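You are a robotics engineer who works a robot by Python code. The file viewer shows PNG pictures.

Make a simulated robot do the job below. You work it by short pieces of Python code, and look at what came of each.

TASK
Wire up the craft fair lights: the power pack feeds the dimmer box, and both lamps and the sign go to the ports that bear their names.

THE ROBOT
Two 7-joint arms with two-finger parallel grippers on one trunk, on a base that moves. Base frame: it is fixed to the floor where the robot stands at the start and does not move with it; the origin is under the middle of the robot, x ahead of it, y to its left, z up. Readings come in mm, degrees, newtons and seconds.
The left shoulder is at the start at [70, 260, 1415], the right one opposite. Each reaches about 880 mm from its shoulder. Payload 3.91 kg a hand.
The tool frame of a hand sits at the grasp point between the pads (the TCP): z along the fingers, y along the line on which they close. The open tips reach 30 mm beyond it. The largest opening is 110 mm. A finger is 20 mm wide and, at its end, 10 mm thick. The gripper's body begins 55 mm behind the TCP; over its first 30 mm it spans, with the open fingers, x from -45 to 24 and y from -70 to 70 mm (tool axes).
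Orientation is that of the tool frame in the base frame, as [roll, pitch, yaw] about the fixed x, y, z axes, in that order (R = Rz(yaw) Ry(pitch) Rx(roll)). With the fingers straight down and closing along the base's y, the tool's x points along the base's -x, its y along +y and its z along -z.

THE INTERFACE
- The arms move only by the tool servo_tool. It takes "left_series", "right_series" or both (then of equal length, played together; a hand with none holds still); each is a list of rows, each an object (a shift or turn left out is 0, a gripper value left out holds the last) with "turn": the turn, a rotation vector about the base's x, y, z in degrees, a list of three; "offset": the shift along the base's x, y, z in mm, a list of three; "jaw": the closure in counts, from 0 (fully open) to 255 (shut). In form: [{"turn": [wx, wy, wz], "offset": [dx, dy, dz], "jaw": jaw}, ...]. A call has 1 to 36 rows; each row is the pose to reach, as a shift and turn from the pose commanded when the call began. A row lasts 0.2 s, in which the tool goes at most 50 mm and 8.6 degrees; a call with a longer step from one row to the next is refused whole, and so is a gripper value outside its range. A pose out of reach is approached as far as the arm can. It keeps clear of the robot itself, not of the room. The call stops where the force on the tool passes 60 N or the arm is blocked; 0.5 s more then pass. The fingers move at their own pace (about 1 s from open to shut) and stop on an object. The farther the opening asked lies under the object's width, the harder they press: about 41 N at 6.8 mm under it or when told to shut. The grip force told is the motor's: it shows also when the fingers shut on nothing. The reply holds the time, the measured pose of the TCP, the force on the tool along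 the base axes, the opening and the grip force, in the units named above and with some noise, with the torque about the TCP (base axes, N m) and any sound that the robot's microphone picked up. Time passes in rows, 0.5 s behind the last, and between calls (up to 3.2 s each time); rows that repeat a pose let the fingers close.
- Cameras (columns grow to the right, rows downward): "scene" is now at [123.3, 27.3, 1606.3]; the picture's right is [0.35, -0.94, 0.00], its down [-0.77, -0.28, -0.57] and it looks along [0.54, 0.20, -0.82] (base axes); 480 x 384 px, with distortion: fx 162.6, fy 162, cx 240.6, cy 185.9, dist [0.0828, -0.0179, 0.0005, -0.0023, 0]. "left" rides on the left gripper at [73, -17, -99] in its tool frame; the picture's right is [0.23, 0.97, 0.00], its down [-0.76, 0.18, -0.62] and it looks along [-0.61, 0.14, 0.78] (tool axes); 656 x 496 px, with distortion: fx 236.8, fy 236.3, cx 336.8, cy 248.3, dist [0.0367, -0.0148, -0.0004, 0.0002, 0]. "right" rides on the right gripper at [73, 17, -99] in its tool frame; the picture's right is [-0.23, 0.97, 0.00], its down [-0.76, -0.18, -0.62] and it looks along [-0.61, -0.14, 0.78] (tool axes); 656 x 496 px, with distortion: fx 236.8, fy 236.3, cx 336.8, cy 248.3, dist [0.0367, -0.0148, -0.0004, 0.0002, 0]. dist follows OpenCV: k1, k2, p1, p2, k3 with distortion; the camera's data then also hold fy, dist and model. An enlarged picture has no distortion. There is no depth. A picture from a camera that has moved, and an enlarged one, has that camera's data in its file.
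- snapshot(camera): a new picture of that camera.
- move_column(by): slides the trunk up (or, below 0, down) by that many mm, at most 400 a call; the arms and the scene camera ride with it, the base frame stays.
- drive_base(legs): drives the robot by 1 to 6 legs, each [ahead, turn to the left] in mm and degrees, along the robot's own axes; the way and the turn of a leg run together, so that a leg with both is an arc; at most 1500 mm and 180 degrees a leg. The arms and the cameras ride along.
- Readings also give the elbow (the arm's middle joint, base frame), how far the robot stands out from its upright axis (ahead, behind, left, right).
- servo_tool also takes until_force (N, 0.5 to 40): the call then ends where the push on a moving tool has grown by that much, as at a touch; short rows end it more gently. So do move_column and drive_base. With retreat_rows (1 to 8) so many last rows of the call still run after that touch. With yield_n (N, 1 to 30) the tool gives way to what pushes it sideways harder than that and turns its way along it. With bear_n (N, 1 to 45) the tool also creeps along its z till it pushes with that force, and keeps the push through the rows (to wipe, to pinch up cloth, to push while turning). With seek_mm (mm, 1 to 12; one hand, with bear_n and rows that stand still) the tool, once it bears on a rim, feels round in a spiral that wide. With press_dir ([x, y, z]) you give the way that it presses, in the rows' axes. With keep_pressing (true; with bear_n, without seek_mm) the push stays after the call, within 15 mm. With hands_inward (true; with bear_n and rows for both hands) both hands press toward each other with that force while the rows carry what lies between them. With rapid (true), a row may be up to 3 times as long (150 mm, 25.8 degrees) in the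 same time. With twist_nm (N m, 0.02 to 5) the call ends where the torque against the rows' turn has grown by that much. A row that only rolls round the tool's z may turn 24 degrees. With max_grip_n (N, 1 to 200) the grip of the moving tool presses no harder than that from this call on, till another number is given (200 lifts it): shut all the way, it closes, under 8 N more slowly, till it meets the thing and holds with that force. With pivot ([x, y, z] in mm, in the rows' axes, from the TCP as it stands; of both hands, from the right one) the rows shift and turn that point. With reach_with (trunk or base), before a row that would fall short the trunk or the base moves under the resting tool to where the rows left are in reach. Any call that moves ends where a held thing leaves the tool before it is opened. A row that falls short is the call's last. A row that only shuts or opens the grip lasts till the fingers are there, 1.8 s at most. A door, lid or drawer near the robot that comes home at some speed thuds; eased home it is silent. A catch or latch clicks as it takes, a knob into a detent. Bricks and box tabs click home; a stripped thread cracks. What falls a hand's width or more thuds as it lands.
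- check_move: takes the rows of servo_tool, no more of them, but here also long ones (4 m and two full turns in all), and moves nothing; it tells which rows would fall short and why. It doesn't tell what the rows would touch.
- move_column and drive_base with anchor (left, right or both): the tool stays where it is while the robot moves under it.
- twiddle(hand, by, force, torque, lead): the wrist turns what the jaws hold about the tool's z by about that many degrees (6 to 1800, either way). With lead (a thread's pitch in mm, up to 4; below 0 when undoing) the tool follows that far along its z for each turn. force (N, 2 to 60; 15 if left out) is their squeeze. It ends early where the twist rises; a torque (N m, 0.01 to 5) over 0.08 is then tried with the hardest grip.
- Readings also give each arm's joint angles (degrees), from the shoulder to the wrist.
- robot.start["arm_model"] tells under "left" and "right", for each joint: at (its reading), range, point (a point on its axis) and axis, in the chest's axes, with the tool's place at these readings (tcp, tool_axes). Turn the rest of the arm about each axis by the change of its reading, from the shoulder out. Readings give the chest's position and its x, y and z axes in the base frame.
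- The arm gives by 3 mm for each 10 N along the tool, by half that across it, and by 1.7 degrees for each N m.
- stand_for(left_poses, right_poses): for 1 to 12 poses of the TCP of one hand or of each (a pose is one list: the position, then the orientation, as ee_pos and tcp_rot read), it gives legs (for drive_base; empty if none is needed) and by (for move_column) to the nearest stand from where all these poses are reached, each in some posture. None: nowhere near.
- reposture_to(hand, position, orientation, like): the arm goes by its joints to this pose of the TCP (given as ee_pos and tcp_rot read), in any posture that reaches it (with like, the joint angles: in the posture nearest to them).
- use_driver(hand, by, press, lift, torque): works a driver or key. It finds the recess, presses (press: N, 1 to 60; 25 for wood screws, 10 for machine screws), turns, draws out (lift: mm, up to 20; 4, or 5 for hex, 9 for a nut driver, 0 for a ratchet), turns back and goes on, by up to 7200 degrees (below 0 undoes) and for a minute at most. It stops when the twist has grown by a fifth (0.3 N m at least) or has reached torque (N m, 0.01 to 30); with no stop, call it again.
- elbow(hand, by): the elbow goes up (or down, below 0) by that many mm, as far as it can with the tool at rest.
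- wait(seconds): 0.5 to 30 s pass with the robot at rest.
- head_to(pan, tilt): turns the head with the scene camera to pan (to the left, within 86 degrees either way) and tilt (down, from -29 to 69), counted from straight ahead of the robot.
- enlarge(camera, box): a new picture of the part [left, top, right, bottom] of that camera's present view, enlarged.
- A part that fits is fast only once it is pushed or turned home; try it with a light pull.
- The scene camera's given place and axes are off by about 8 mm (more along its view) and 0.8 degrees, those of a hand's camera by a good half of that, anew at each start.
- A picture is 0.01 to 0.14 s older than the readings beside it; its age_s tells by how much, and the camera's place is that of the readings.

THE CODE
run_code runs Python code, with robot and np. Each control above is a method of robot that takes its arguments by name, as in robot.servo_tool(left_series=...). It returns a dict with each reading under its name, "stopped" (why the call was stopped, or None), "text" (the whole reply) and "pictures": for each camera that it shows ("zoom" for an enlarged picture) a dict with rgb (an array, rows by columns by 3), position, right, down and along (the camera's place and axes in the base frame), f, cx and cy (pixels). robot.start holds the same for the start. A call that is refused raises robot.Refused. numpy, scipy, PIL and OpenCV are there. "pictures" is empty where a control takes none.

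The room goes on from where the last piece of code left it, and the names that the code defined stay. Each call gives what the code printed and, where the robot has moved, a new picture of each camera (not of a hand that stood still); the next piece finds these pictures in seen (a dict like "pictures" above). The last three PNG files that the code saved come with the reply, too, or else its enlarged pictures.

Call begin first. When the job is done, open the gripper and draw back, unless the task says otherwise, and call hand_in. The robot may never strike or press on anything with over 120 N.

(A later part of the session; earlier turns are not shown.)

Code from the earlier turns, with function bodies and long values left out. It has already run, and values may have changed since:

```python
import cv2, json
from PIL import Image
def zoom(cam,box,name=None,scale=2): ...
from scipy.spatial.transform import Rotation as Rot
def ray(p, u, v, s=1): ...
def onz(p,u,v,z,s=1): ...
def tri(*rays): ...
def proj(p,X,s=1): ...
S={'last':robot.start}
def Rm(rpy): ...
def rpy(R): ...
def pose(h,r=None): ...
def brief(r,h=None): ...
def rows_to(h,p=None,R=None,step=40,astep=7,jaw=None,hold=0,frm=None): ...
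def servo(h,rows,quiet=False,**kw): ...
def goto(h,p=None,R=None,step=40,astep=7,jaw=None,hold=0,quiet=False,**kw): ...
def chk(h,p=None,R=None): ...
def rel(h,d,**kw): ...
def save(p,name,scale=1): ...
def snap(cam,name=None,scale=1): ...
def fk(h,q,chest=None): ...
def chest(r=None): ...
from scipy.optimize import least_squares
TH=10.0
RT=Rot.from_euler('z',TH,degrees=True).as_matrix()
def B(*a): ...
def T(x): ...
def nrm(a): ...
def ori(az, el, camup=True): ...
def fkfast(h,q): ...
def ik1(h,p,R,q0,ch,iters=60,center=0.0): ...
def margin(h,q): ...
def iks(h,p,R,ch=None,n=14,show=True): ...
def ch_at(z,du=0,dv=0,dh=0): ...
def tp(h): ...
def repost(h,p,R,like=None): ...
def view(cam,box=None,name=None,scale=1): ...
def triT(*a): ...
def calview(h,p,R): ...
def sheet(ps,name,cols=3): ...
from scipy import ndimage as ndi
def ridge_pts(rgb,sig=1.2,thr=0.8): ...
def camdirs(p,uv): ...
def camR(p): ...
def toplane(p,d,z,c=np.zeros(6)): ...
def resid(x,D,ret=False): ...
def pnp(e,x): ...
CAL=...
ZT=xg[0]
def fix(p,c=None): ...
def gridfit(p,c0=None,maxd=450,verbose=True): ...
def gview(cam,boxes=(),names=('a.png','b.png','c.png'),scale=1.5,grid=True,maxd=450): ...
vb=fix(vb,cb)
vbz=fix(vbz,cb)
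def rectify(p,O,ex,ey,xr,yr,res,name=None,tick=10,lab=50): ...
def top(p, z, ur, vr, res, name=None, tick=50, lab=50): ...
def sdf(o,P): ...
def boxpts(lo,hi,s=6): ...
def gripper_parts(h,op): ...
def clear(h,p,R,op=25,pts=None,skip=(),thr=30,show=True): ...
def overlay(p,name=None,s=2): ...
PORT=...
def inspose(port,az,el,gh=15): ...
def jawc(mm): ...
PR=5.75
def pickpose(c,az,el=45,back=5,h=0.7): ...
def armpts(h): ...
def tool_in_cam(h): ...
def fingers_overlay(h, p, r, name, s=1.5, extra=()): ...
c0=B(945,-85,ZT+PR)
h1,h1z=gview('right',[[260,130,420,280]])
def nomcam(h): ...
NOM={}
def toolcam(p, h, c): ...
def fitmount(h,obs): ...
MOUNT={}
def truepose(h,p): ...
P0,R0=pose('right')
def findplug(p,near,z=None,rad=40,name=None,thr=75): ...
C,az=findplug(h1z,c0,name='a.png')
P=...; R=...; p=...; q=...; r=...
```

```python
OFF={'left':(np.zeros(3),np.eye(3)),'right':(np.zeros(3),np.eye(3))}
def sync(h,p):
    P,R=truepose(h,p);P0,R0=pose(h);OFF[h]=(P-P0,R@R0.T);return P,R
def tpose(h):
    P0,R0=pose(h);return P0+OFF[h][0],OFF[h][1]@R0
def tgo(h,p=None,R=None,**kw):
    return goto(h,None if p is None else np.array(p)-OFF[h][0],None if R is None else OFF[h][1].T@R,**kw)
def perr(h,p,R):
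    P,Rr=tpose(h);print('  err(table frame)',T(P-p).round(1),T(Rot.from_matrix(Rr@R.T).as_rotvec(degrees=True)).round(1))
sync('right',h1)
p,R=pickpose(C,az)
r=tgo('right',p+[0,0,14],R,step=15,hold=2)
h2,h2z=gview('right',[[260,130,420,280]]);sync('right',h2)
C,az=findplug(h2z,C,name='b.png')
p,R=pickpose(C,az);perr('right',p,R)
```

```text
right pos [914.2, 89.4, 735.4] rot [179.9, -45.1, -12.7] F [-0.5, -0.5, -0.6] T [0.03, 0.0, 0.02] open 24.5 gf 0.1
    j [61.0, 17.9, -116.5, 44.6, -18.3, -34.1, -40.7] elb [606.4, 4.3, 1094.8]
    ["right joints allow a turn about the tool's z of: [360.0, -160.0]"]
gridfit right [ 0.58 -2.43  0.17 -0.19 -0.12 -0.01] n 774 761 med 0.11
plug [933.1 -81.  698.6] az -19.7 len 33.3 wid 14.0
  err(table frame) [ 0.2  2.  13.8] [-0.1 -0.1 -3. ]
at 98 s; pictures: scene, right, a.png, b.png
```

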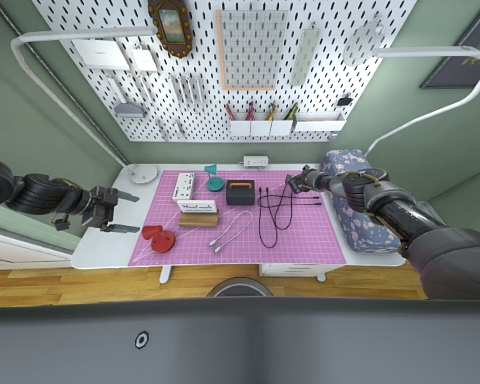

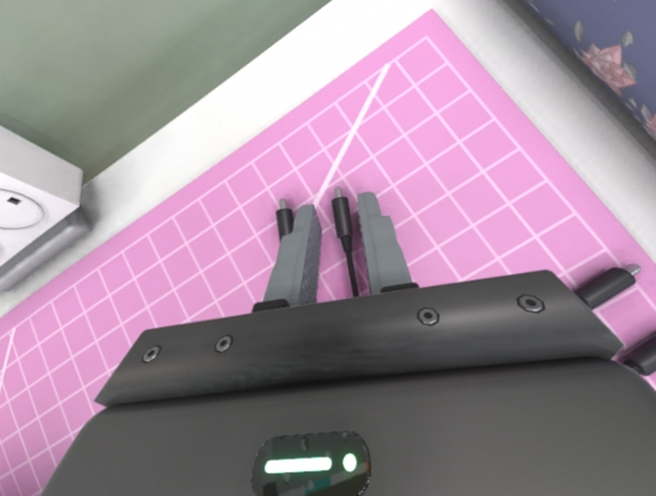

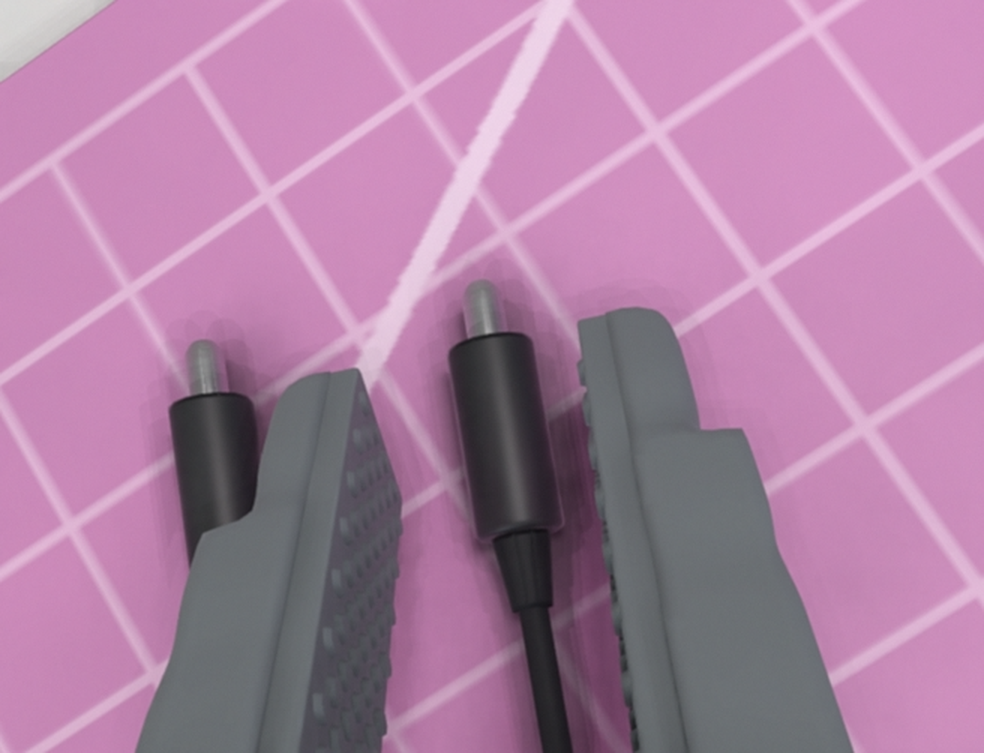

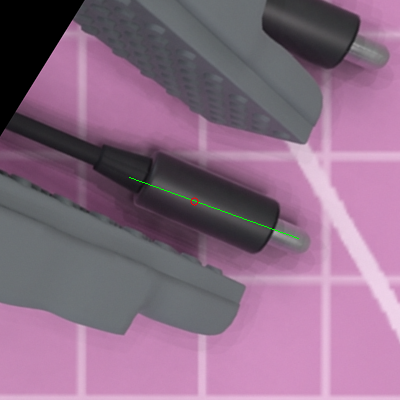

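```python
C,az=B(934.1,-80.8,ZT+PR),-22.5
p,R=pickpose(C,az);perr('right',p,R)
P,_=tpose('right')
def down(h,d,f=3,step=1.5,dirn=(0,0,-1),quiet=False,**kw):
    n=int(np.ceil(d/step));v=np.array(dirn,float)
    return servo(h,[{'offset':(v*d*(i+1)/n).tolist()} for i in range(n)],quiet,until_force=f,**kw)
r=tgo('right',p+[0,0,4],None,step=5,hold=1,quiet=True)
r=down('right',9,3,0.7);perr('right',p,R)
h3,=gview('right');sync('right',h3);perr('right',p,R)
```

```text
err(table frame) [-1.2  0.9 13.8] [-0.1 -0.  -0.2]
right pos [916.3, 88.8, 720.3] rot [179.9, -45.1, -12.7] F [0.8, -0.1, 1.8] T [0.03, -0.04, 0.0] open 24.5 gf 0.1
    j [58.8, 15.4, -116.6, 38.0, -16.6, -30.9, -41.8] elb [601.2, 21.9, 1084.8]
STOPPED stopped in row 9 (right hand): the force on the tool changed by as much as was asked; the commanded pose now lies on the row's line, as far along as the tool got
    ["right joints allow a turn about the tool's z of: [360.0, -160.0]", "stopped in row 9 (right hand): the force on the tool changed by as much as was asked; the commanded pose now lies on the row's line, as far along as the tool got"]
  err(table frame) [ 0.8 -0.1 -1.3] [-0.1 -0.  -0.2]
gridfit right [ 0.36 -1.7   0.83 -0.07  0.03 -0.  ] n 805 774 med 0.12
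  err(table frame) [ 1.2  0.  -0.4] [-0.1 -0.1 -0.2]
at 102 s; pictures: scene, right
```

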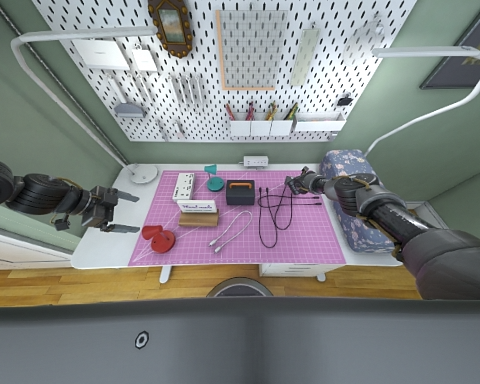

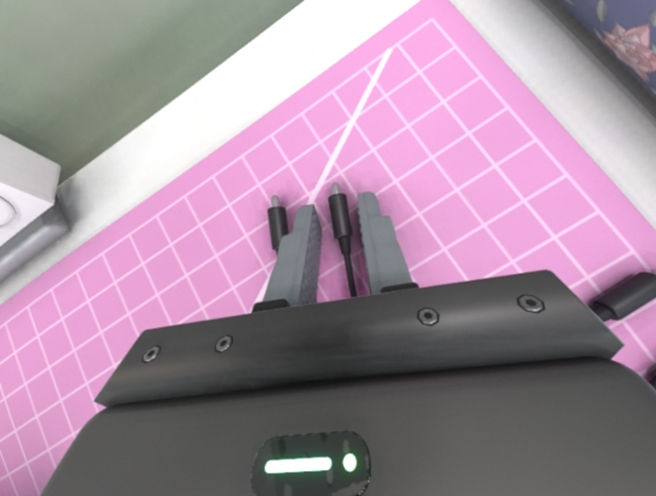

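```python
r=servo('right',[{'offset':[0,0,0.6]},{'offset':[0,0,0.6],'jaw':255}]+[{'offset':[0,0,0.6],'jaw':255}]*3)
ga=view('right',[290,160,390,260],'a.png',1)
r=servo('right',[{'offset':(B(-3,1,6)*i).tolist()} for i in range(1,9)])
gb=view('right',[290,160,390,260],'b.png',1)
```

```text
right pos [916.4, 89.1, 720.2] rot [179.9, -45.1, -12.7] F [0.6, 1.2, 0.3] T [-0.02, 0.02, 0.0] open 10.6 gf 40.7
    j [58.8, 15.3, -116.6, 38.0, -16.6, -30.9, -41.8] elb [601.2, 21.9, 1084.8]
    ["right joints allow a turn about the tool's z of: [360.0, -160.0]"]
right pos [891.2, 93.5, 770.6] rot [179.9, -45.1, -12.6] F [0.1, 0.3, 0.9] T [0.0, -0.01, 0.0] open 10.6 gf 41.1
    j [65.1, 24.3, -114.5, 61.8, -23.2, -43.8, -38.0] elb [617.6, -31.2, 1129.2]
    ["right joints allow a turn about the tool's z of: [330.0, -160.0]"]
at 105 s; pictures: scene, right, a.png, b.png
```

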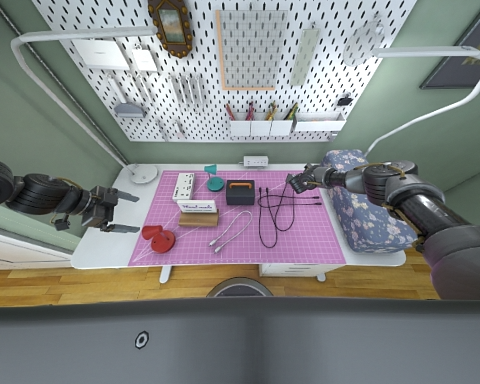

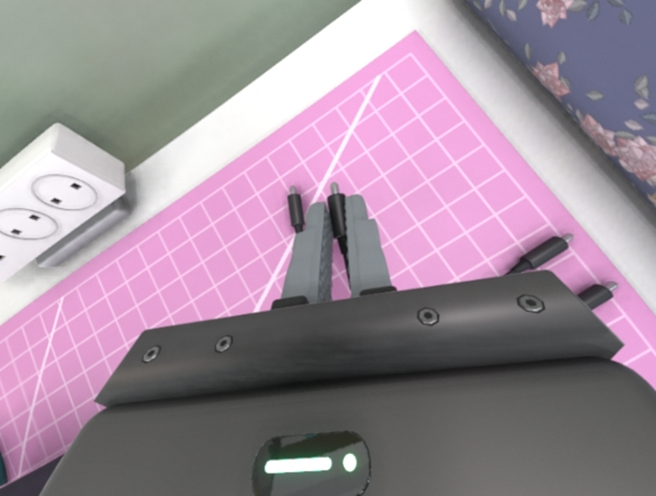

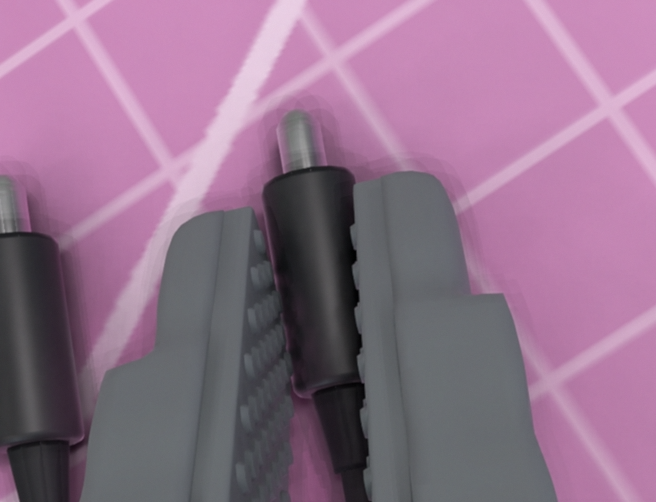

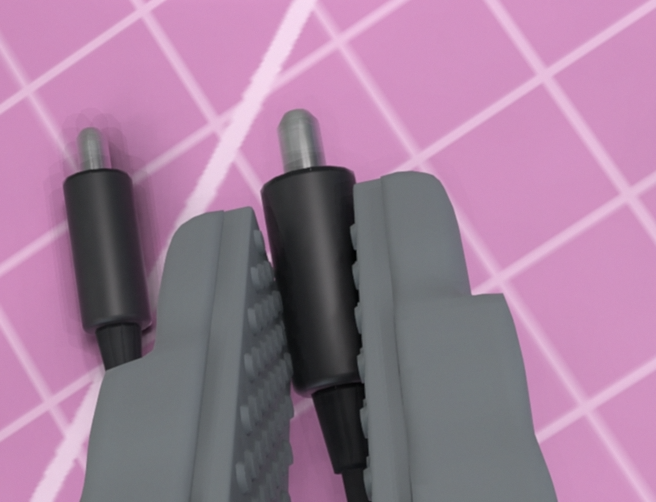

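```python
def sv(box=(120,130,350,290),name='a.png',scale=2.2):
    return fix(view('scene',box,name,scale))
for p,R in [(B(780,-90,860),ori(-45,45,True)),(B(640,-150,860),ori(-80,45,True)),(B(600,-170,725),ori(-100,45,True))]:
    clear('right',p,R);iks('right',p,R,n=4)
r=tgo('right',B(780,-90,860),ori(-45,45,True),step=20,astep=5)
r=tgo('right',B(640,-140,860),ori(-80,45,True),step=20,astep=5)
sv();
```

```text
clear []
  margin 23 [ 30.  35. -51.  99. -12. -92. -78.] elbow [ 462. -209. 1019.] wrist [685.   5. 994.]
  margin 23 [ 30.  33. -44.  97. -36. -92. -62.] elbow [ 466. -199. 1015.] wrist [685.   5. 994.]
   clear []
   clear [(3.9, 'finger', 'table')]
  margin 8 [  15.   33.  -54.   85.   22. -107.  -60.] elbow [ 387. -196.  975.] wrist [623. -38. 859.]
  margin 1 [  61.   21. -128.   73.  -83.  -27.   82.] elbow [ 594. -120. 1099.] wrist [623. -38. 859.]
right pos [782.5, 47.4, 858.1] rot [-179.9, -45.1, -35.4] F [-0.4, 0.5, -0.2] T [0.01, -0.01, 0.04] open 10.6 gf 41.2
    j [73.9, 26.8, -112.5, 90.0, -82.6, -56.0, 31.6] elb [634.0, -42.1, 1179.8]
    ["right joints allow a turn about the tool's z of: [140.0, -220.0]"]
right pos [655.7, -24.6, 857.8] rot [-179.8, -45.0, -70.0] F [0.5, -0.2, 0.2] T [0.02, -0.02, 0.03] open 10.6 gf 40.8
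    j [85.5, 13.8, -146.5, 105.6, -81.8, -23.0, 92.3] elb [657.7, 37.6, 1237.2]
    ["right joints allow a turn about the tool's z of: [80.0, -260.0]"]
at 109 s; pictures: scene, right, a.png
```

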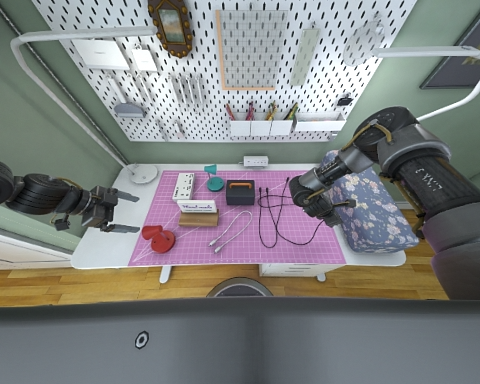

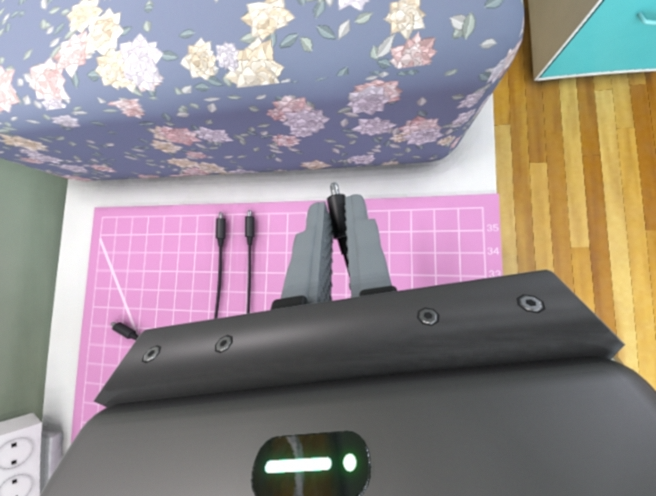

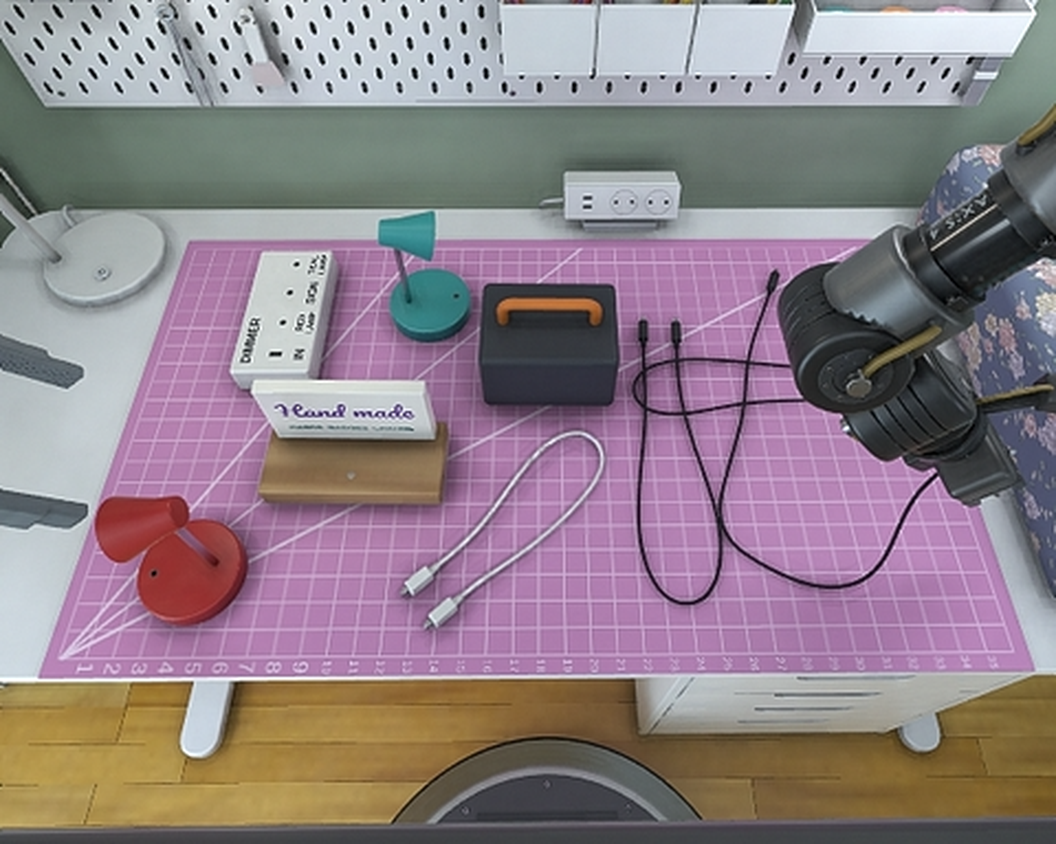

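```python
p,R=pickpose(B(680,-150,ZT+PR),-35);clear('right',p,R)
chk('right',p+[0,0,10],R)
r=tgo('right',p+[0,0,12],R,step=15,astep=5,hold=1)
r=down('right',18,2.5,1.0)
r=servo('right',[{'offset':[0,0,0.7]},{'offset':[0,0,0.7],'jaw':jawc(26)},{'offset':[0,0,0.7]}],quiet=True)
r=rel('right',[0,0,120],step=20)
sv();
```

```text
clear [(0.7, 'finger', 'table')]
every row is in reach
right pos [678.8, -19.4, 733.2] rot [180.0, -44.9, -25.3] F [0.1, 0.3, 0.2] T [-0.01, 0.03, -0.02] open 10.6 gf 41.2
    j [69.6, 26.4, -147.4, 95.6, -41.4, -67.0, 22.9] elb [617.9, -56.7, 1143.5]
    ["right joints allow a turn about the tool's z of: [360.0, -190.0]"]
right pos [677.8, -19.7, 722.4] rot [-179.9, -44.9, -25.4] F [0.3, 0.4, 1.1] T [0.01, -0.02, -0.02] open 10.6 gf 41.1
    j [62.8, 35.2, -135.7, 94.3, -26.2, -70.6, -3.0] elb [590.4, -105.4, 1122.8]
STOPPED stopped in row 14 (right hand): the force on the tool changed by as much as was asked; the commanded pose now lies on the row's line, as far along as the tool got
    ["right joints allow a turn about the tool's z of: [360.0, -190.0]", "stopped in row 14 (right hand): the force on the tool changed by as much as was asked; the commanded pose now lies on the row's line, as far along as the tool got"]
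right pos [677.4, -20.8, 842.4] rot [-179.8, -44.9, -25.2] F [-1.2, -0.4, 0.0] T [0.03, -0.03, 0.01] open 25.5 gf 0.0
    j [32.2, 48.8, -61.5, 113.9, -80.2, -84.2, -6.3] elb [482.2, -192.8, 1065.6]
    ["right joints allow a turn about the tool's z of: [300.0, -170.0]"]
at 118 s; pictures: scene, right, a.png
```

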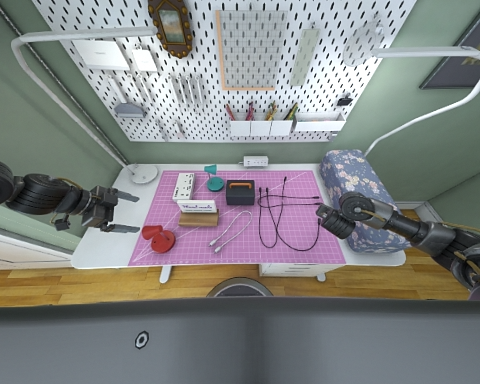

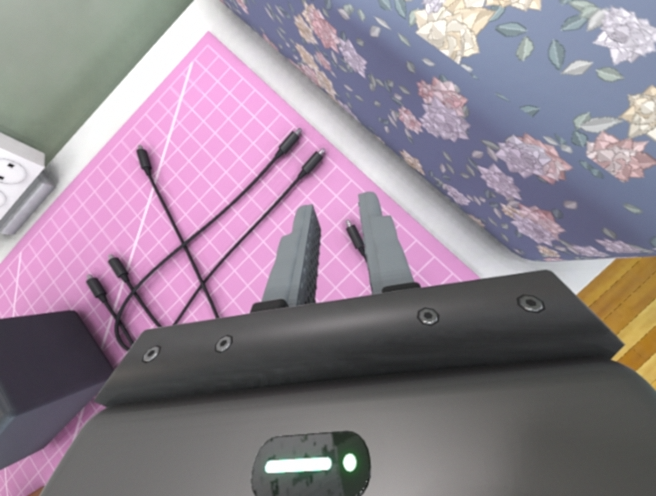

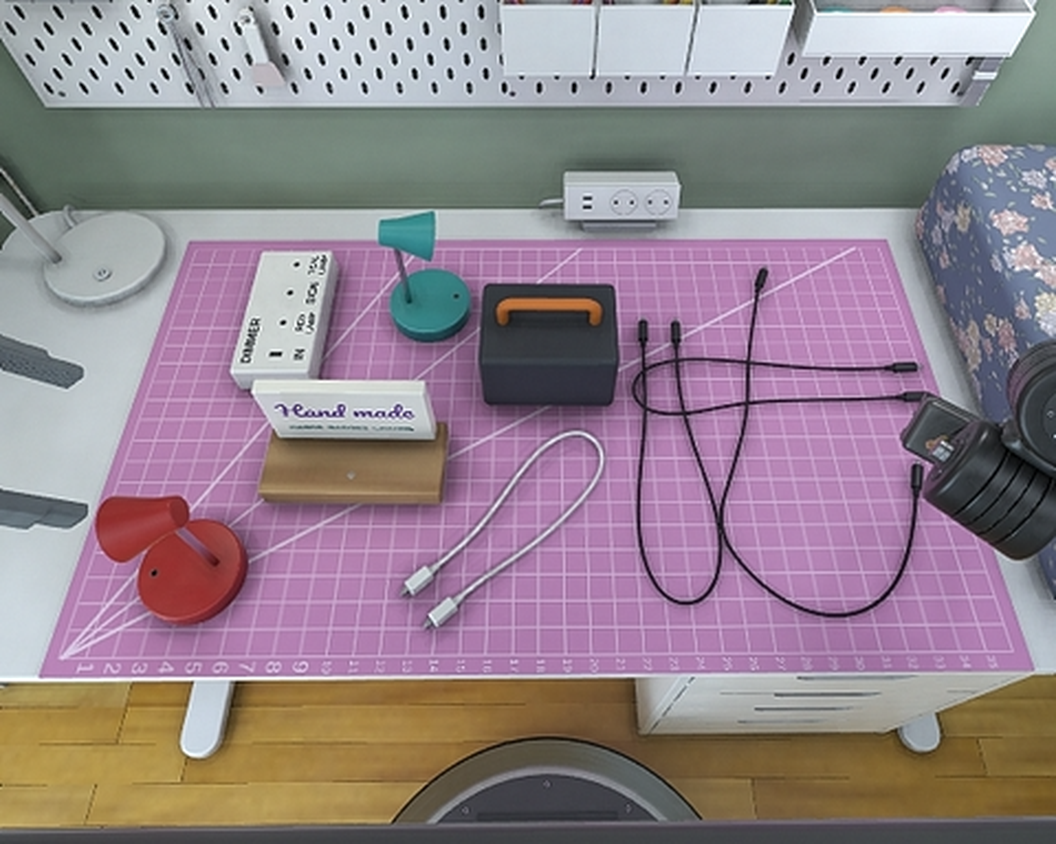

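```python
def hover_plug(h,C,az,el=45,op=24,height=50,name='a.png',thr=70):
    p,R=pickpose(C,az,el)
    r=tgo(h,p+[0,0,height],R,jaw=jawc(op),hold=2,step=30,astep=6)
    v,vz=gview(h,[[270,150,410,300]],['b.png'],1);sync(h,v)
    res=findplug(vz,C,name=name,thr=thr)
    clear(h,*tpose(h),pts=armpts(h),thr=60)
    return res
for az in (20,35,50):
    p,R=inspose('sign',az,45);print(az);clear('right',p,R);iks('right',p,R,n=6)
C=B(823,-180,ZT+PR);p,R=pickpose(C,-90);clear('right',p,R);o=iks('right',p,R,n=10)
chk('right',p+[0,0,50],R)
```

```text
20
   clear [(4.2, 'finger', 'signbase'), (22.8, 'finger', 'sign')]
  margin 7 [ 27. -16. -89.  57.  28. -55.  46.] elbow [446. 128. 975.] wrist [537. 406. 889.]
35
   clear [(4.2, 'finger', 'signbase'), (18.9, 'finger', 'sign')]
  margin 13 [ 27. -10. -82.  65.  14. -48.  40.] elbow [454.  88. 964.] wrist [555. 370. 889.]
50
   clear [(4.2, 'finger', 'signbase'), (16.4, 'finger', 'sign'), (21.8, 'palm', 'sign')]
  margin 15 [ 24.  -8. -68.  67.  -3. -40.  27.] elbow [445.  70. 955.] wrist [582. 341. 889.]
   clear [(0.7, 'finger', 'table')]
  margin 8 [ 48.   5. -51.  10.   0. -68. -61.] elbow [ 580.  -18. 1052.] wrist [822. -27. 857.]
  margin 8 [ 54.  -2. 128.  10.   0.  57. 119.] elbow [ 580.  -18. 1052.] wrist [822. -27. 857.]
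every row is in reach
at 118 s; pictures: scene
```

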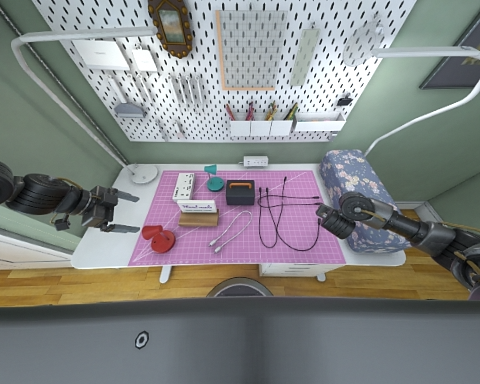

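```python
def column(by):
    r=robot.move_column(by=by);S['last']=r
    print('chest',T(r['chest position']).round(0),'L',tp('left').round(0),'R',tp('right').round(0),r['stopped']);return r
print(tp('left'),tp('right'))
r=goto('left',B(640,640,1070),None,quiet=True)
r=goto('right',B(760,-100,950),ori(-70,50,True),quiet=True)
column(-90)
res=hover_plug('right',C,-90)
```

```text
[598.4  617.98 980.9 ] [ 663.5  -138.11  842.4 ]
chest [ 215.  253. 1200.] L [638. 640. 979.] R [ 744. -107.  841.] None
right pos [838.5, -13.2, 771.1] rot [-179.7, -45.0, -80.3] F [-0.5, 0.2, -0.5] T [-0.04, 0.0, -0.01] open 24.6 gf 0.1
    j [40.2, 22.2, -39.0, 65.3, -13.7, -105.4, -59.6] elb [551.6, -41.2, 938.8]
    ["right joints allow a turn about the tool's z of: [30.0, -170.0]"]
gridfit right [ 1.19 -0.99  0.93  0.08 -0.01 -0.  ] n 258 261 med 0.17
plug [ 820.8 -177.2  698.6] az -88.0 len 30.6 wid 11.1
   clear [(43.9, 'finger', 'floral'), (49.8, 'finger', 'table')]
at 125 s; pictures: scene, right, left, b.png, a.png
```

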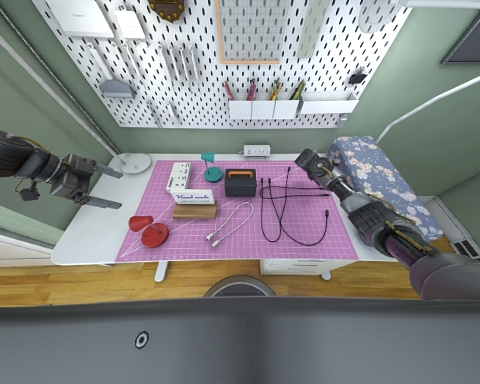

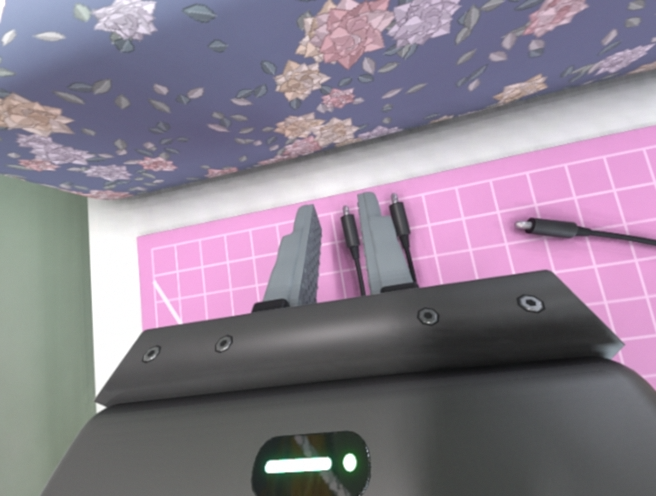

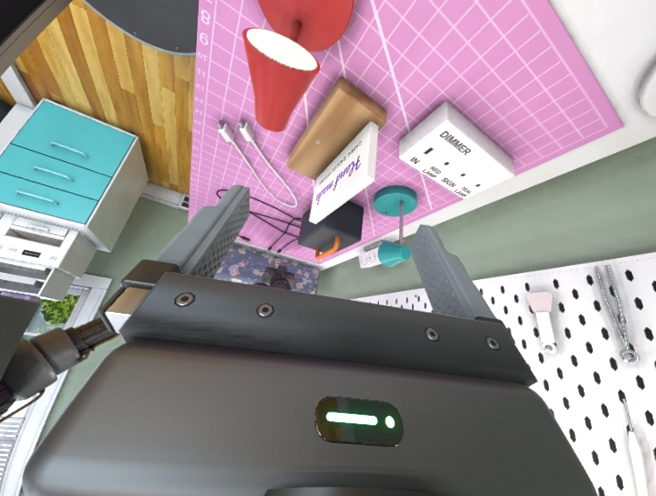

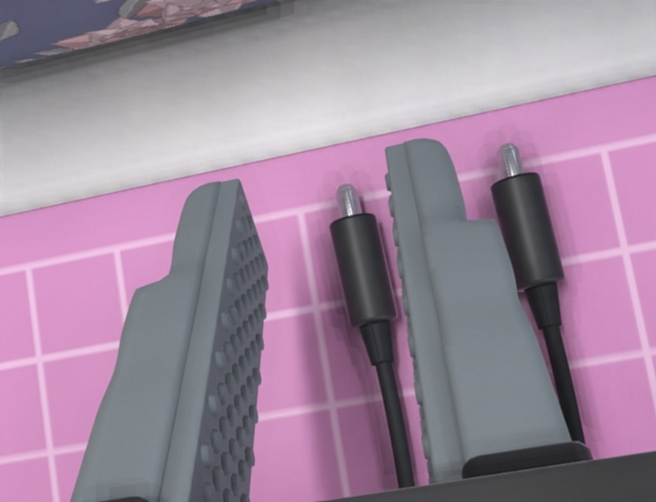

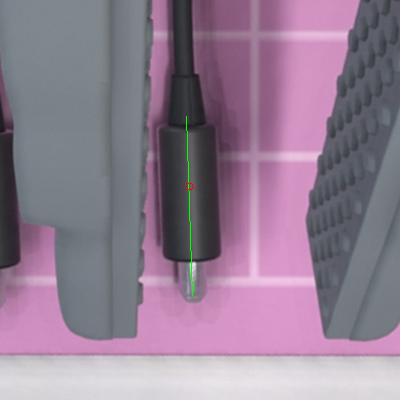

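```python
def grab(h,C,az,el=45,back=5,zoom=True):
    p,R=pickpose(C,az,el,back)
    r=tgo(h,p+[0,0,10],R,step=15,hold=2,quiet=True)
    v,=gview(h);sync(h,v);perr(h,p+[0,0,10],R)
    r=tgo(h,p+[0,0,4],R,step=4,hold=1,quiet=True)
    r=down(h,9,3,0.7,quiet=True);print('touch:',bool(r['stopped']),r[h+'_force']);perr(h,p,R)
    r=servo(h,[{'offset':[0,0,0.6]},{'offset':[0,0,0.6],'jaw':255}]+[{'offset':[0,0,0.6],'jaw':255}]*3)
    v,vz=gview(h,[[290,160,390,260]],['a.png'],1);sync(h,v)
    return v,vz
C,az=res
v,vz=grab('right',C,az)
def plug_in_tool(h,vz,uv_tip,uv_rear,s=1,hz=None):
    # plug on the table: tip and a rear axis point, in the true tool frame
    z=ZT+(hz or PR);P,R=truepose(h,vz)
    a=R.T@(onz(vz,*uv_tip,z,s)-P);b=R.T@(onz(vz,*uv_rear,z,s)-P);return a,nrm(a-b)
r=servo('right',[{'offset':(B(0,3,6)*i).tolist()} for i in range(1,9)])
gb=view('right',[290,160,390,260],'b.png',1)
```

```text
gridfit right [ 0.64 -3.01  0.42  0.08 -0.1  -0.01] n 283 256 med 0.13
  err(table frame) [ 0.9 -1.6  0.1] [0.2 0.3 0.2]
touch: True [0.2, -0.2, 0.3]
  err(table frame) [ 1.3  1.2 -2.1] [0.4 0.2 0.4]
right pos [835.1, -10.2, 722.3] rot [180.0, -44.6, -78.1] F [0.5, -0.8, 1.3] T [0.03, 0.0, 0.01] open 10.0 gf 40.8
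    j [40.0, 20.8, -43.6, 57.7, -13.0, -97.3, -57.2] elb [547.7, -29.3, 938.0]
    ["right joints allow a turn about the tool's z of: [360.0, -190.0]"]
gridfit right [ 1.11 -1.45  1.    0.08 -0.17 -0.05] n 300 291 med 0.11
right pos [832.0, 12.9, 768.8] rot [180.0, -44.6, -78.1] F [-0.3, -0.1, 0.0] T [-0.03, -0.01, -0.02] open 10.0 gf 41.0
    j [39.8, 20.6, -39.9, 67.0, -14.6, -106.7, -58.7] elb [547.7, -29.3, 938.0]
    ["right joints allow a turn about the tool's z of: [30.0, -170.0]"]
at 133 s; pictures: scene, right, a.png, b.png
```

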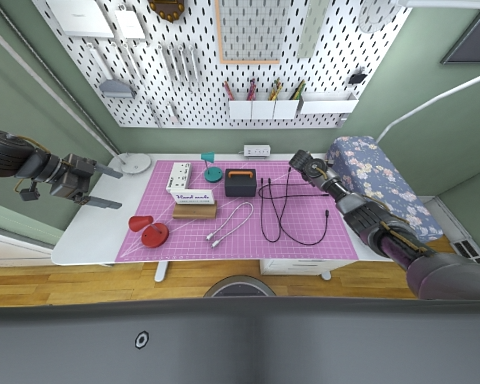

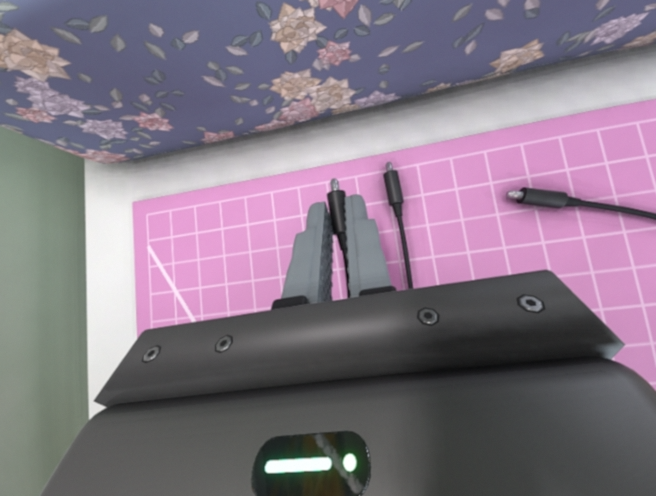

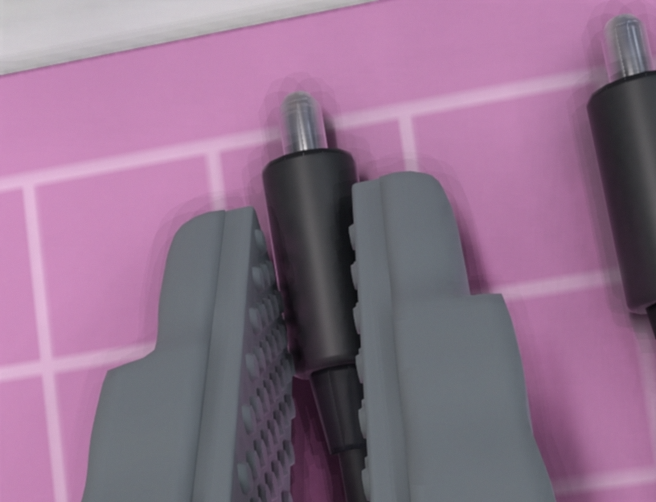

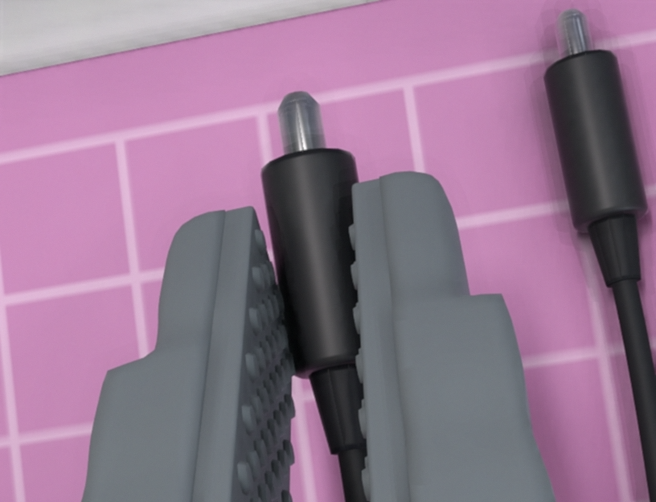

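```python
TIP={}
tip,ax=plug_in_tool('right',vz,(298,94),(347,450));print(tip,ax)
TIP['right']=(tip,ax)
def path_rows(h,wps,step=25,astep=6,true=True):
    P0,R0=tpose(h) if true else pose(h);rows=[];poses=[];Pa,Ra=P0,R0
    for P,R in wps:
        P=Pa if P is None else np.array(P,float);R=Ra if R is None else R
        w=Rot.from_matrix(R@Ra.T).as_rotvec(degrees=True)
        n=int(max(1,np.ceil(np.linalg.norm(P-Pa)/step),np.ceil(np.linalg.norm(w)/astep)))
        for i in range(1,n+1):
            Pi=Pa+(P-Pa)*i/n;Ri=Rot.from_rotvec(w*i/n,degrees=True).as_matrix()@Ra
            rows.append({'offset':(Pi-P0).tolist(),'turn':Rot.from_matrix(Ri@R0.T).as_rotvec(degrees=True).tolist()});poses.append((Pi,Ri))
        Pa,Ra=P,R
    return rows,poses
def plan(h,wps,op=12,thr=25):
    rows,poses=path_rows(h,wps,45,12)
    if len(rows)>36: rows,poses=path_rows(h,wps,90,24)
    print(robot.check_move(**{h+'_series':rows})['text'])
    worst={}
    for i,(P,R) in enumerate(path_rows(h,wps,20,6)[1]):
        for d,k,n in clear(h,P,R,op,show=False,thr=thr):
            if (k,n) not in worst or d<worst[k,n][0]:worst[k,n]=(d,i)
    print('  path clear',sorted((v,k) for k,v in worst.items())[:6],'of',i)
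def follow(h,wps,step=25,astep=6,hold=1,**kw):
    for P,R in wps:
        for k in range(3):
            rows,poses=path_rows(h,[(P,R)],step,astep)
            last=len(rows)<=36-hold
            rows=rows[:36-hold];tp_,tR=poses[len(rows)-1]
            r=servo(h,rows+[rows[-1]]*(hold if last else 0),quiet=True,**kw)
            if last or r['stopped']:break
        Pn,Rn=tpose(h);e=np.linalg.norm(Pn-tp_);ea=np.degrees(Rot.from_matrix(Rn@tR.T).magnitude())
        print(h,T(Pn).round(0),'err %.1f %.1f'%(e,ea),'F',r[h+'_force'],'op',r[h+'_opening'],'j',np.round(r[h+'_joint angles']).astype(int).tolist(),'elb',T(r[h+'_elbow']).round(0),'cz',r['chest position'][2])
        if r['stopped'] or e>12 or ea>4:
            brief(r,h);return False
    return True
pS,RS=inspose('sign',45,45)
w=[(B(780,-50,860),ori(-90,75,True)),(B(700,120,880),ori(80,70,False)),(B(650,300,860),ori(55,45,False)),(pS+B(-15,-15,60),RS)]
plan('right',w)
```

```text
[14.54  0.51 47.45] [0.71 0.03 0.7 ]
right hand would fall short: row 2, 3, 4, 5, 6, 7, 8, 9, 10, 11, 12, 13, 14, 15, 16, 17 (row 2: joint 6 at its end (1 is at the shoulder); short by 30.0 mm and 7.0 degrees; another posture of the arm reaches the last pose; with reach_with the robot looks for a place from which the rows are in reach)
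  path clear [] of 33
at 133 s; pictures: scene
```

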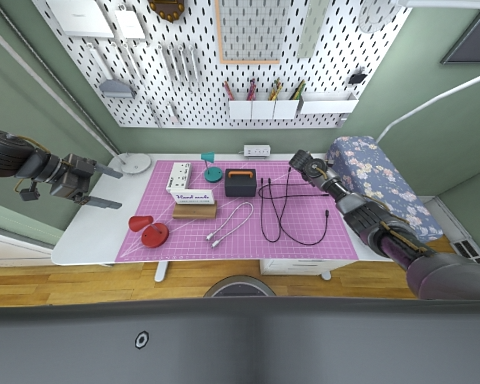

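```python
def qnow(h): return np.array(S['last'][h+'_joint angles'],float)
def jpath(h,qs,n=6,show=True,op=12):
    out=[];qa=qnow(h)
    for qb in qs:
        for t in np.linspace(0,1,n+1)[1:]:
            q=qa+(np.array(qb)-qa)*t;P,R,pts=fk(h,q,chest());out.append((P,R))
            if show:
                z=T(R[:,2]);a=T(R@TIP[h][1]) if h in TIP else z
                print(T(P).round(0),'az %.0f el %.0f'%(np.degrees(np.arctan2(z[1],z[0])),-np.degrees(np.arcsin(z[2]))),'plug dir',a.round(2),'elb',T(pts[3]).round(0),clear(h,P,R,op,np.array(pts),show=False)[:2])
        qa=np.array(qb)
    return out
o=iks('right',pS+B(-15,-15,80),RS,n=14)
o2=iks('right',B(720,-20,880),ori(-60,35,True),n=10)
```

```text
margin 20 [ 36.  -3. -68.  98. -32. -71.  65.] elbow [514.  44. 901.] wrist [557. 335. 969.]
  margin 14 [ 20.  -9. -59.  99.   2. -74.  17.] elbow [426.  76. 858.] wrist [557. 335. 969.]
at 133 s; pictures: none, as the robot has not moved
```

```python
qg=o[0][1];q0=qnow('right')
qm=(q0+qg)/2+np.array([4,0,0,12,0,0,0])
jp=jpath('right',[qm,qg],5)
plan('right',jp)
```

```text
[842. -67. 781.] az -72 el 48 plug dir [ 0.04 -1.   -0.09] elb [ 539. -106.  935.] []
[854.   1. 796.] az -55 el 50 plug dir [ 0.09 -0.98 -0.2 ] elb [542. -89. 933.] []
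[856.  71. 815.] az -38 el 50 plug dir [ 0.15 -0.93 -0.34] elb [546. -73. 932.] []
[849. 141. 838.] az -21 el 48 plug dir [ 0.23 -0.84 -0.48] elb [548. -56. 931.] [(28.2, 'finger', 'pack')]
[830. 209. 864.] az -5 el 45 plug dir [ 0.31 -0.72 -0.63] elb [550. -39. 930.] [(8.7, 'finger', 'handle')]
[803. 258. 853.] az 4 el 46 plug dir [ 0.29 -0.6  -0.75] elb [544. -23. 923.] [(6.2, 'finger', 'handle'), (26.6, 'finger', 'pack')]
[772. 305. 844.] az 14 el 46 plug dir [ 0.25 -0.45 -0.86] elb [538.  -6. 917.] [(18.0, 'finger', 'pack'), (22.1, 'finger', 'handle')]
[736. 350. 838.] az 24 el 46 plug dir [ 0.18 -0.3  -0.94] elb [530.  11. 911.] [(3.6, 'finger', 'sign')]
[696. 392. 835.] az 35 el 46 plug dir [ 0.09 -0.14 -0.99] elb [522.  27. 906.] [(-2.8, 'finger', 'sign')]
[652. 430. 834.] az 45 el 45 plug dir [-0.02  0.02 -1.  ] elb [514.  44. 901.] []
every row is in reach
  path clear [((-8.3, 29), ('finger', 'sign')), ((2.8, 21), ('finger', 'handle')), ((18.0, 25), ('finger', 'pack'))] of 34
at 133 s; pictures: scene
```

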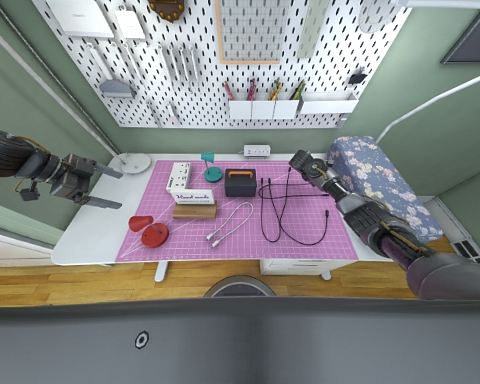

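```python
Ps=[[820,-90,790],[800,-20,815],[770,50,835],[735,120,850],[700,190,850],[675,250,845],[655,305,840],[640,350,835],[635,390,830],[640,420,820]]
w=[(B(p),R) for p,(_,R) in zip(Ps,jp)]
plan('right',w)
```

```text
right hand would fall short: row 6, 7, 8, 9, 10, 11, 12, 13, 14, 15, 16, 17, 18 (row 6: the arm would meet the robot's body; short by 10.0 mm and 2.0 degrees; another posture of the arm reaches the last pose; with reach_with the robot looks for a place from which the rows are in reach)
  path clear [] of 33
at 133 s; pictures: scene
```

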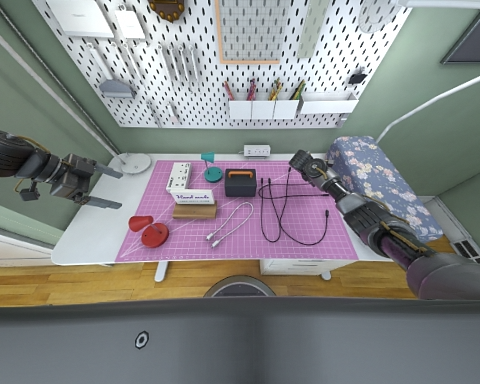

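```python
def drive(legs,**kw):
    r=robot.drive_base(legs=legs,**kw);S['last']=r
    print('chest',T(r['chest position']).round(0),'hd',round(r['robot x, y, heading'][2]-TH,1),'L',tp('left').round(0),'R',tp('right').round(0),r['stopped']);return r
follow('right',[(B(842,-67,790),jp[0][1])])
drive([[-90,0]])
Ps=[[760,0,815],[750,60,835],[735,130,850],[705,195,850],[680,250,845],[660,305,840],[645,350,835],[640,390,830],[640,420,820]]
w=[(B(p),R) for p,(_,R) in zip(Ps,jp[1:])]
plan('right',w)
```

```text
right [840. -66. 789.] err 2.5 0.5 F [0.3, -0.3, -0.6] op 10.0 j [40, 18, -44, 74, -11, -105, -50] elb [ 537. -108.  932.] cz 1200.2
chest [ 126.  252. 1199.] hd 0.3 L [548. 639. 979.] R [750. -64. 790.] None
right hand would fall short: row 16 (row 16: the arm would meet the robot's body; short by 15.0 mm and 5.0 degrees; another posture of the arm reaches the last pose; with reach_with the robot looks for a place from which the rows are in reach)
  path clear [] of 30
at 135 s; pictures: scene, right, left
```

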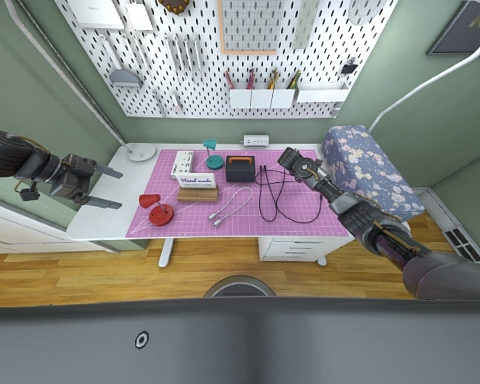

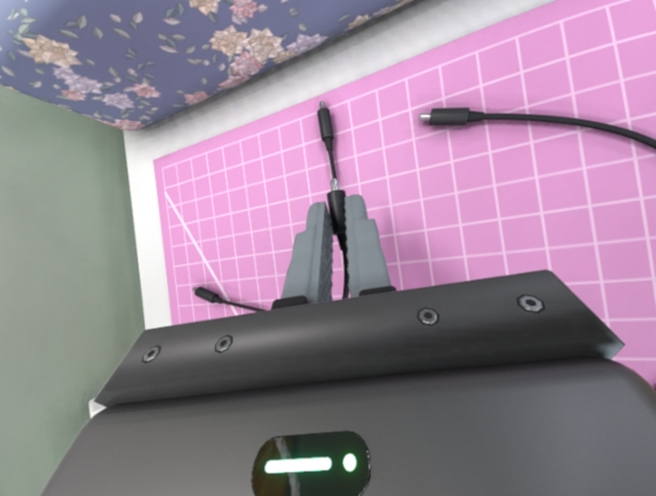

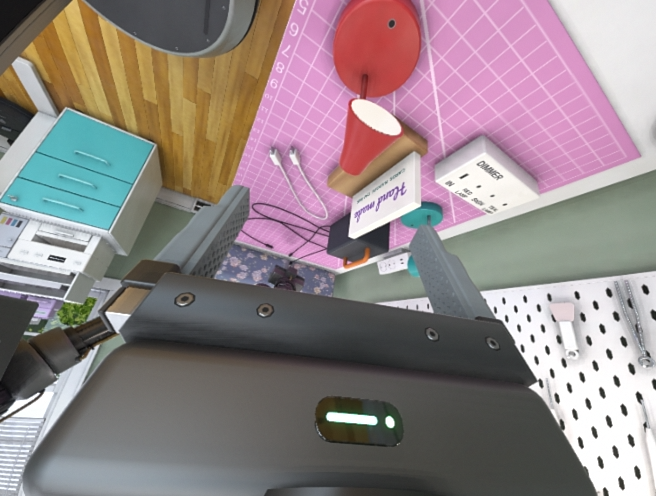

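```python
follow('right',w[:6],step=20,astep=5,hold=0)
sv();
```

```text
right [761.  -1. 815.] err 1.3 0.2 F [-0.2, 0.7, 0.0] op 10.0 j [41, 17, -47, 82, -8, -103, -43] elb [452. -96. 935.] cz 1198.6
right [750.  63. 835.] err 2.8 0.4 F [-0.3, -0.2, -0.7] op 10.0 j [40, 16, -50, 91, -5, -100, -35] elb [447. -85. 927.] cz 1198.6
right [734. 130. 851.] err 1.3 0.2 F [0.4, -0.2, 0.1] op 10.0 j [40, 14, -55, 97, -1, -97, -24] elb [443. -75. 923.] cz 1198.6
right [705. 194. 849.] err 1.4 0.5 F [0.6, 0.4, 0.1] op 10.0 j [40, 14, -65, 102, 3, -90, -11] elb [445. -74. 924.] cz 1198.6
right [679. 249. 846.] err 1.1 0.5 F [0.9, -0.2, 0.6] op 10.0 j [38, 9, -67, 102, 6, -88, -6] elb [436. -41. 915.] cz 1198.6
right [661. 304. 840.] err 1.2 0.4 F [0.4, -0.2, -0.1] op 10.0 j [36, 5, -68, 100, 10, -84, 0] elb [427.  -9. 903.] cz 1198.6
at 143 s; pictures: scene, right, a.png
```

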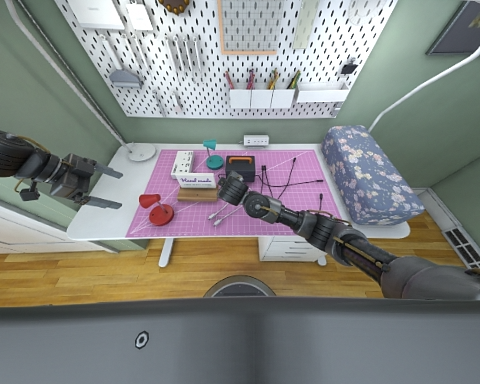

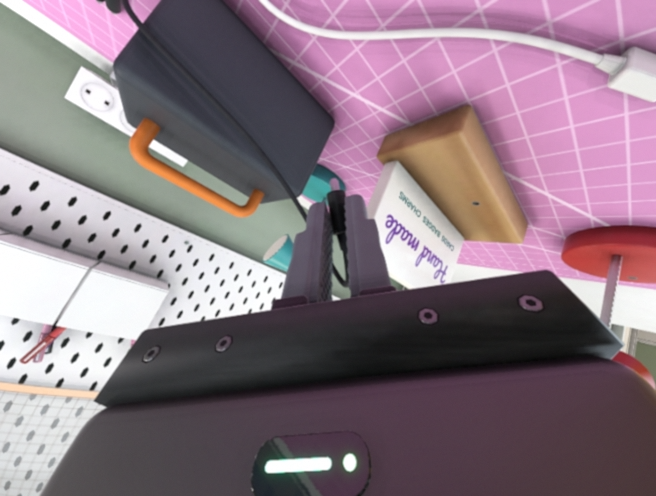

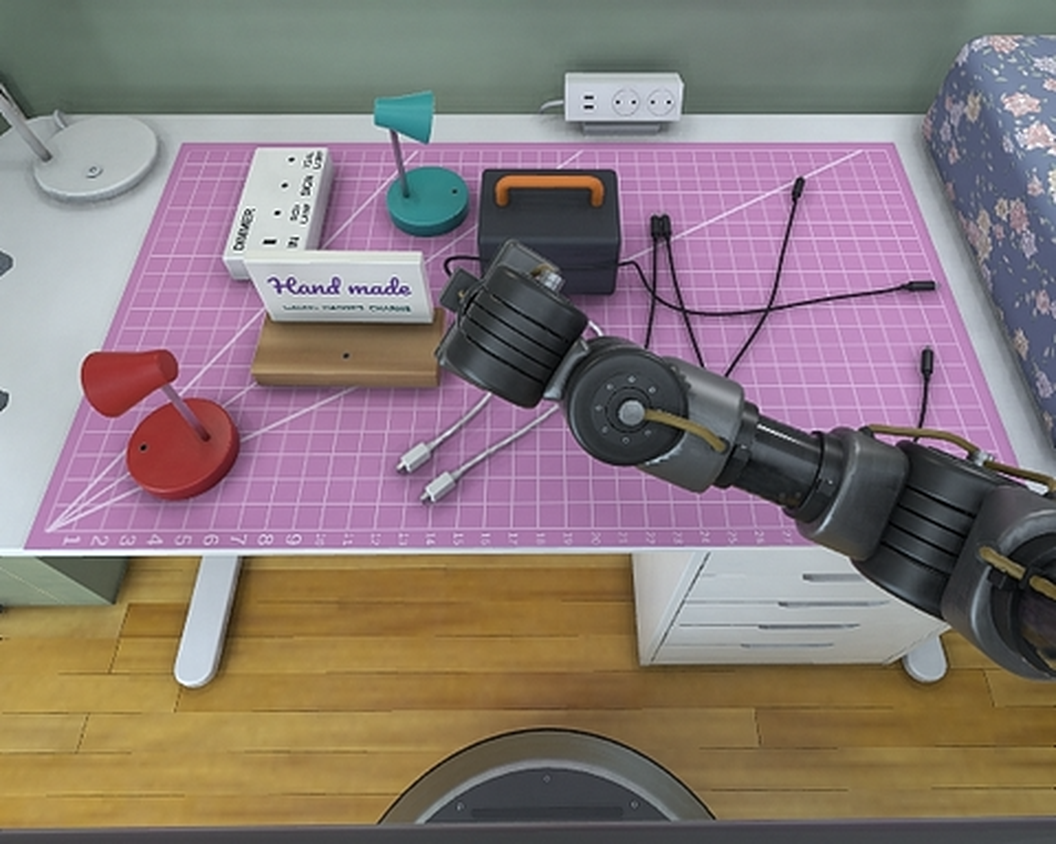

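```python
def elb(h,by):
    r=robot.elbow(hand=h,by=by);S['last']=r;print(h,'elbow',T(r[h+'_elbow']).round(0),r[h+'_joint angles'],r['stopped']);return r
elb('right',70)
def insR(h,az):
    # orientation with the held plug pointing straight down, hand pointing toward azimuth az, camera on the low side
    tip,ax=TIP[h];el=90-np.degrees(np.arctan2(ax[0],ax[2]));return ori(az,el,False)
def tip_pose(h,X,R): return np.array(X)-R@TIP[h][0]
TIP['right']=(np.array([14.54,0,47.45]),nrm([0.71,0,0.70]))
RS=insR('right',45);port=B(PORT['sign'])
w=[(B(640,350,815),jp[7][1]),(B(635,400,795),jp[8][1]),(tip_pose('right',port+[0,0,15],RS),RS)]
plan('right',w+[(tip_pose('right',port+[0,0,-9],RS),RS)])
```

```text
right elbow [496.   5. 965.] [50.5, 2.7, -68.0, 94.5, -68.4, -77.7, 79.7] None
every row is in reach
  path clear [((6.3, 10), ('finger', 'signbase'))] of 10
at 146 s; pictures: scene
```

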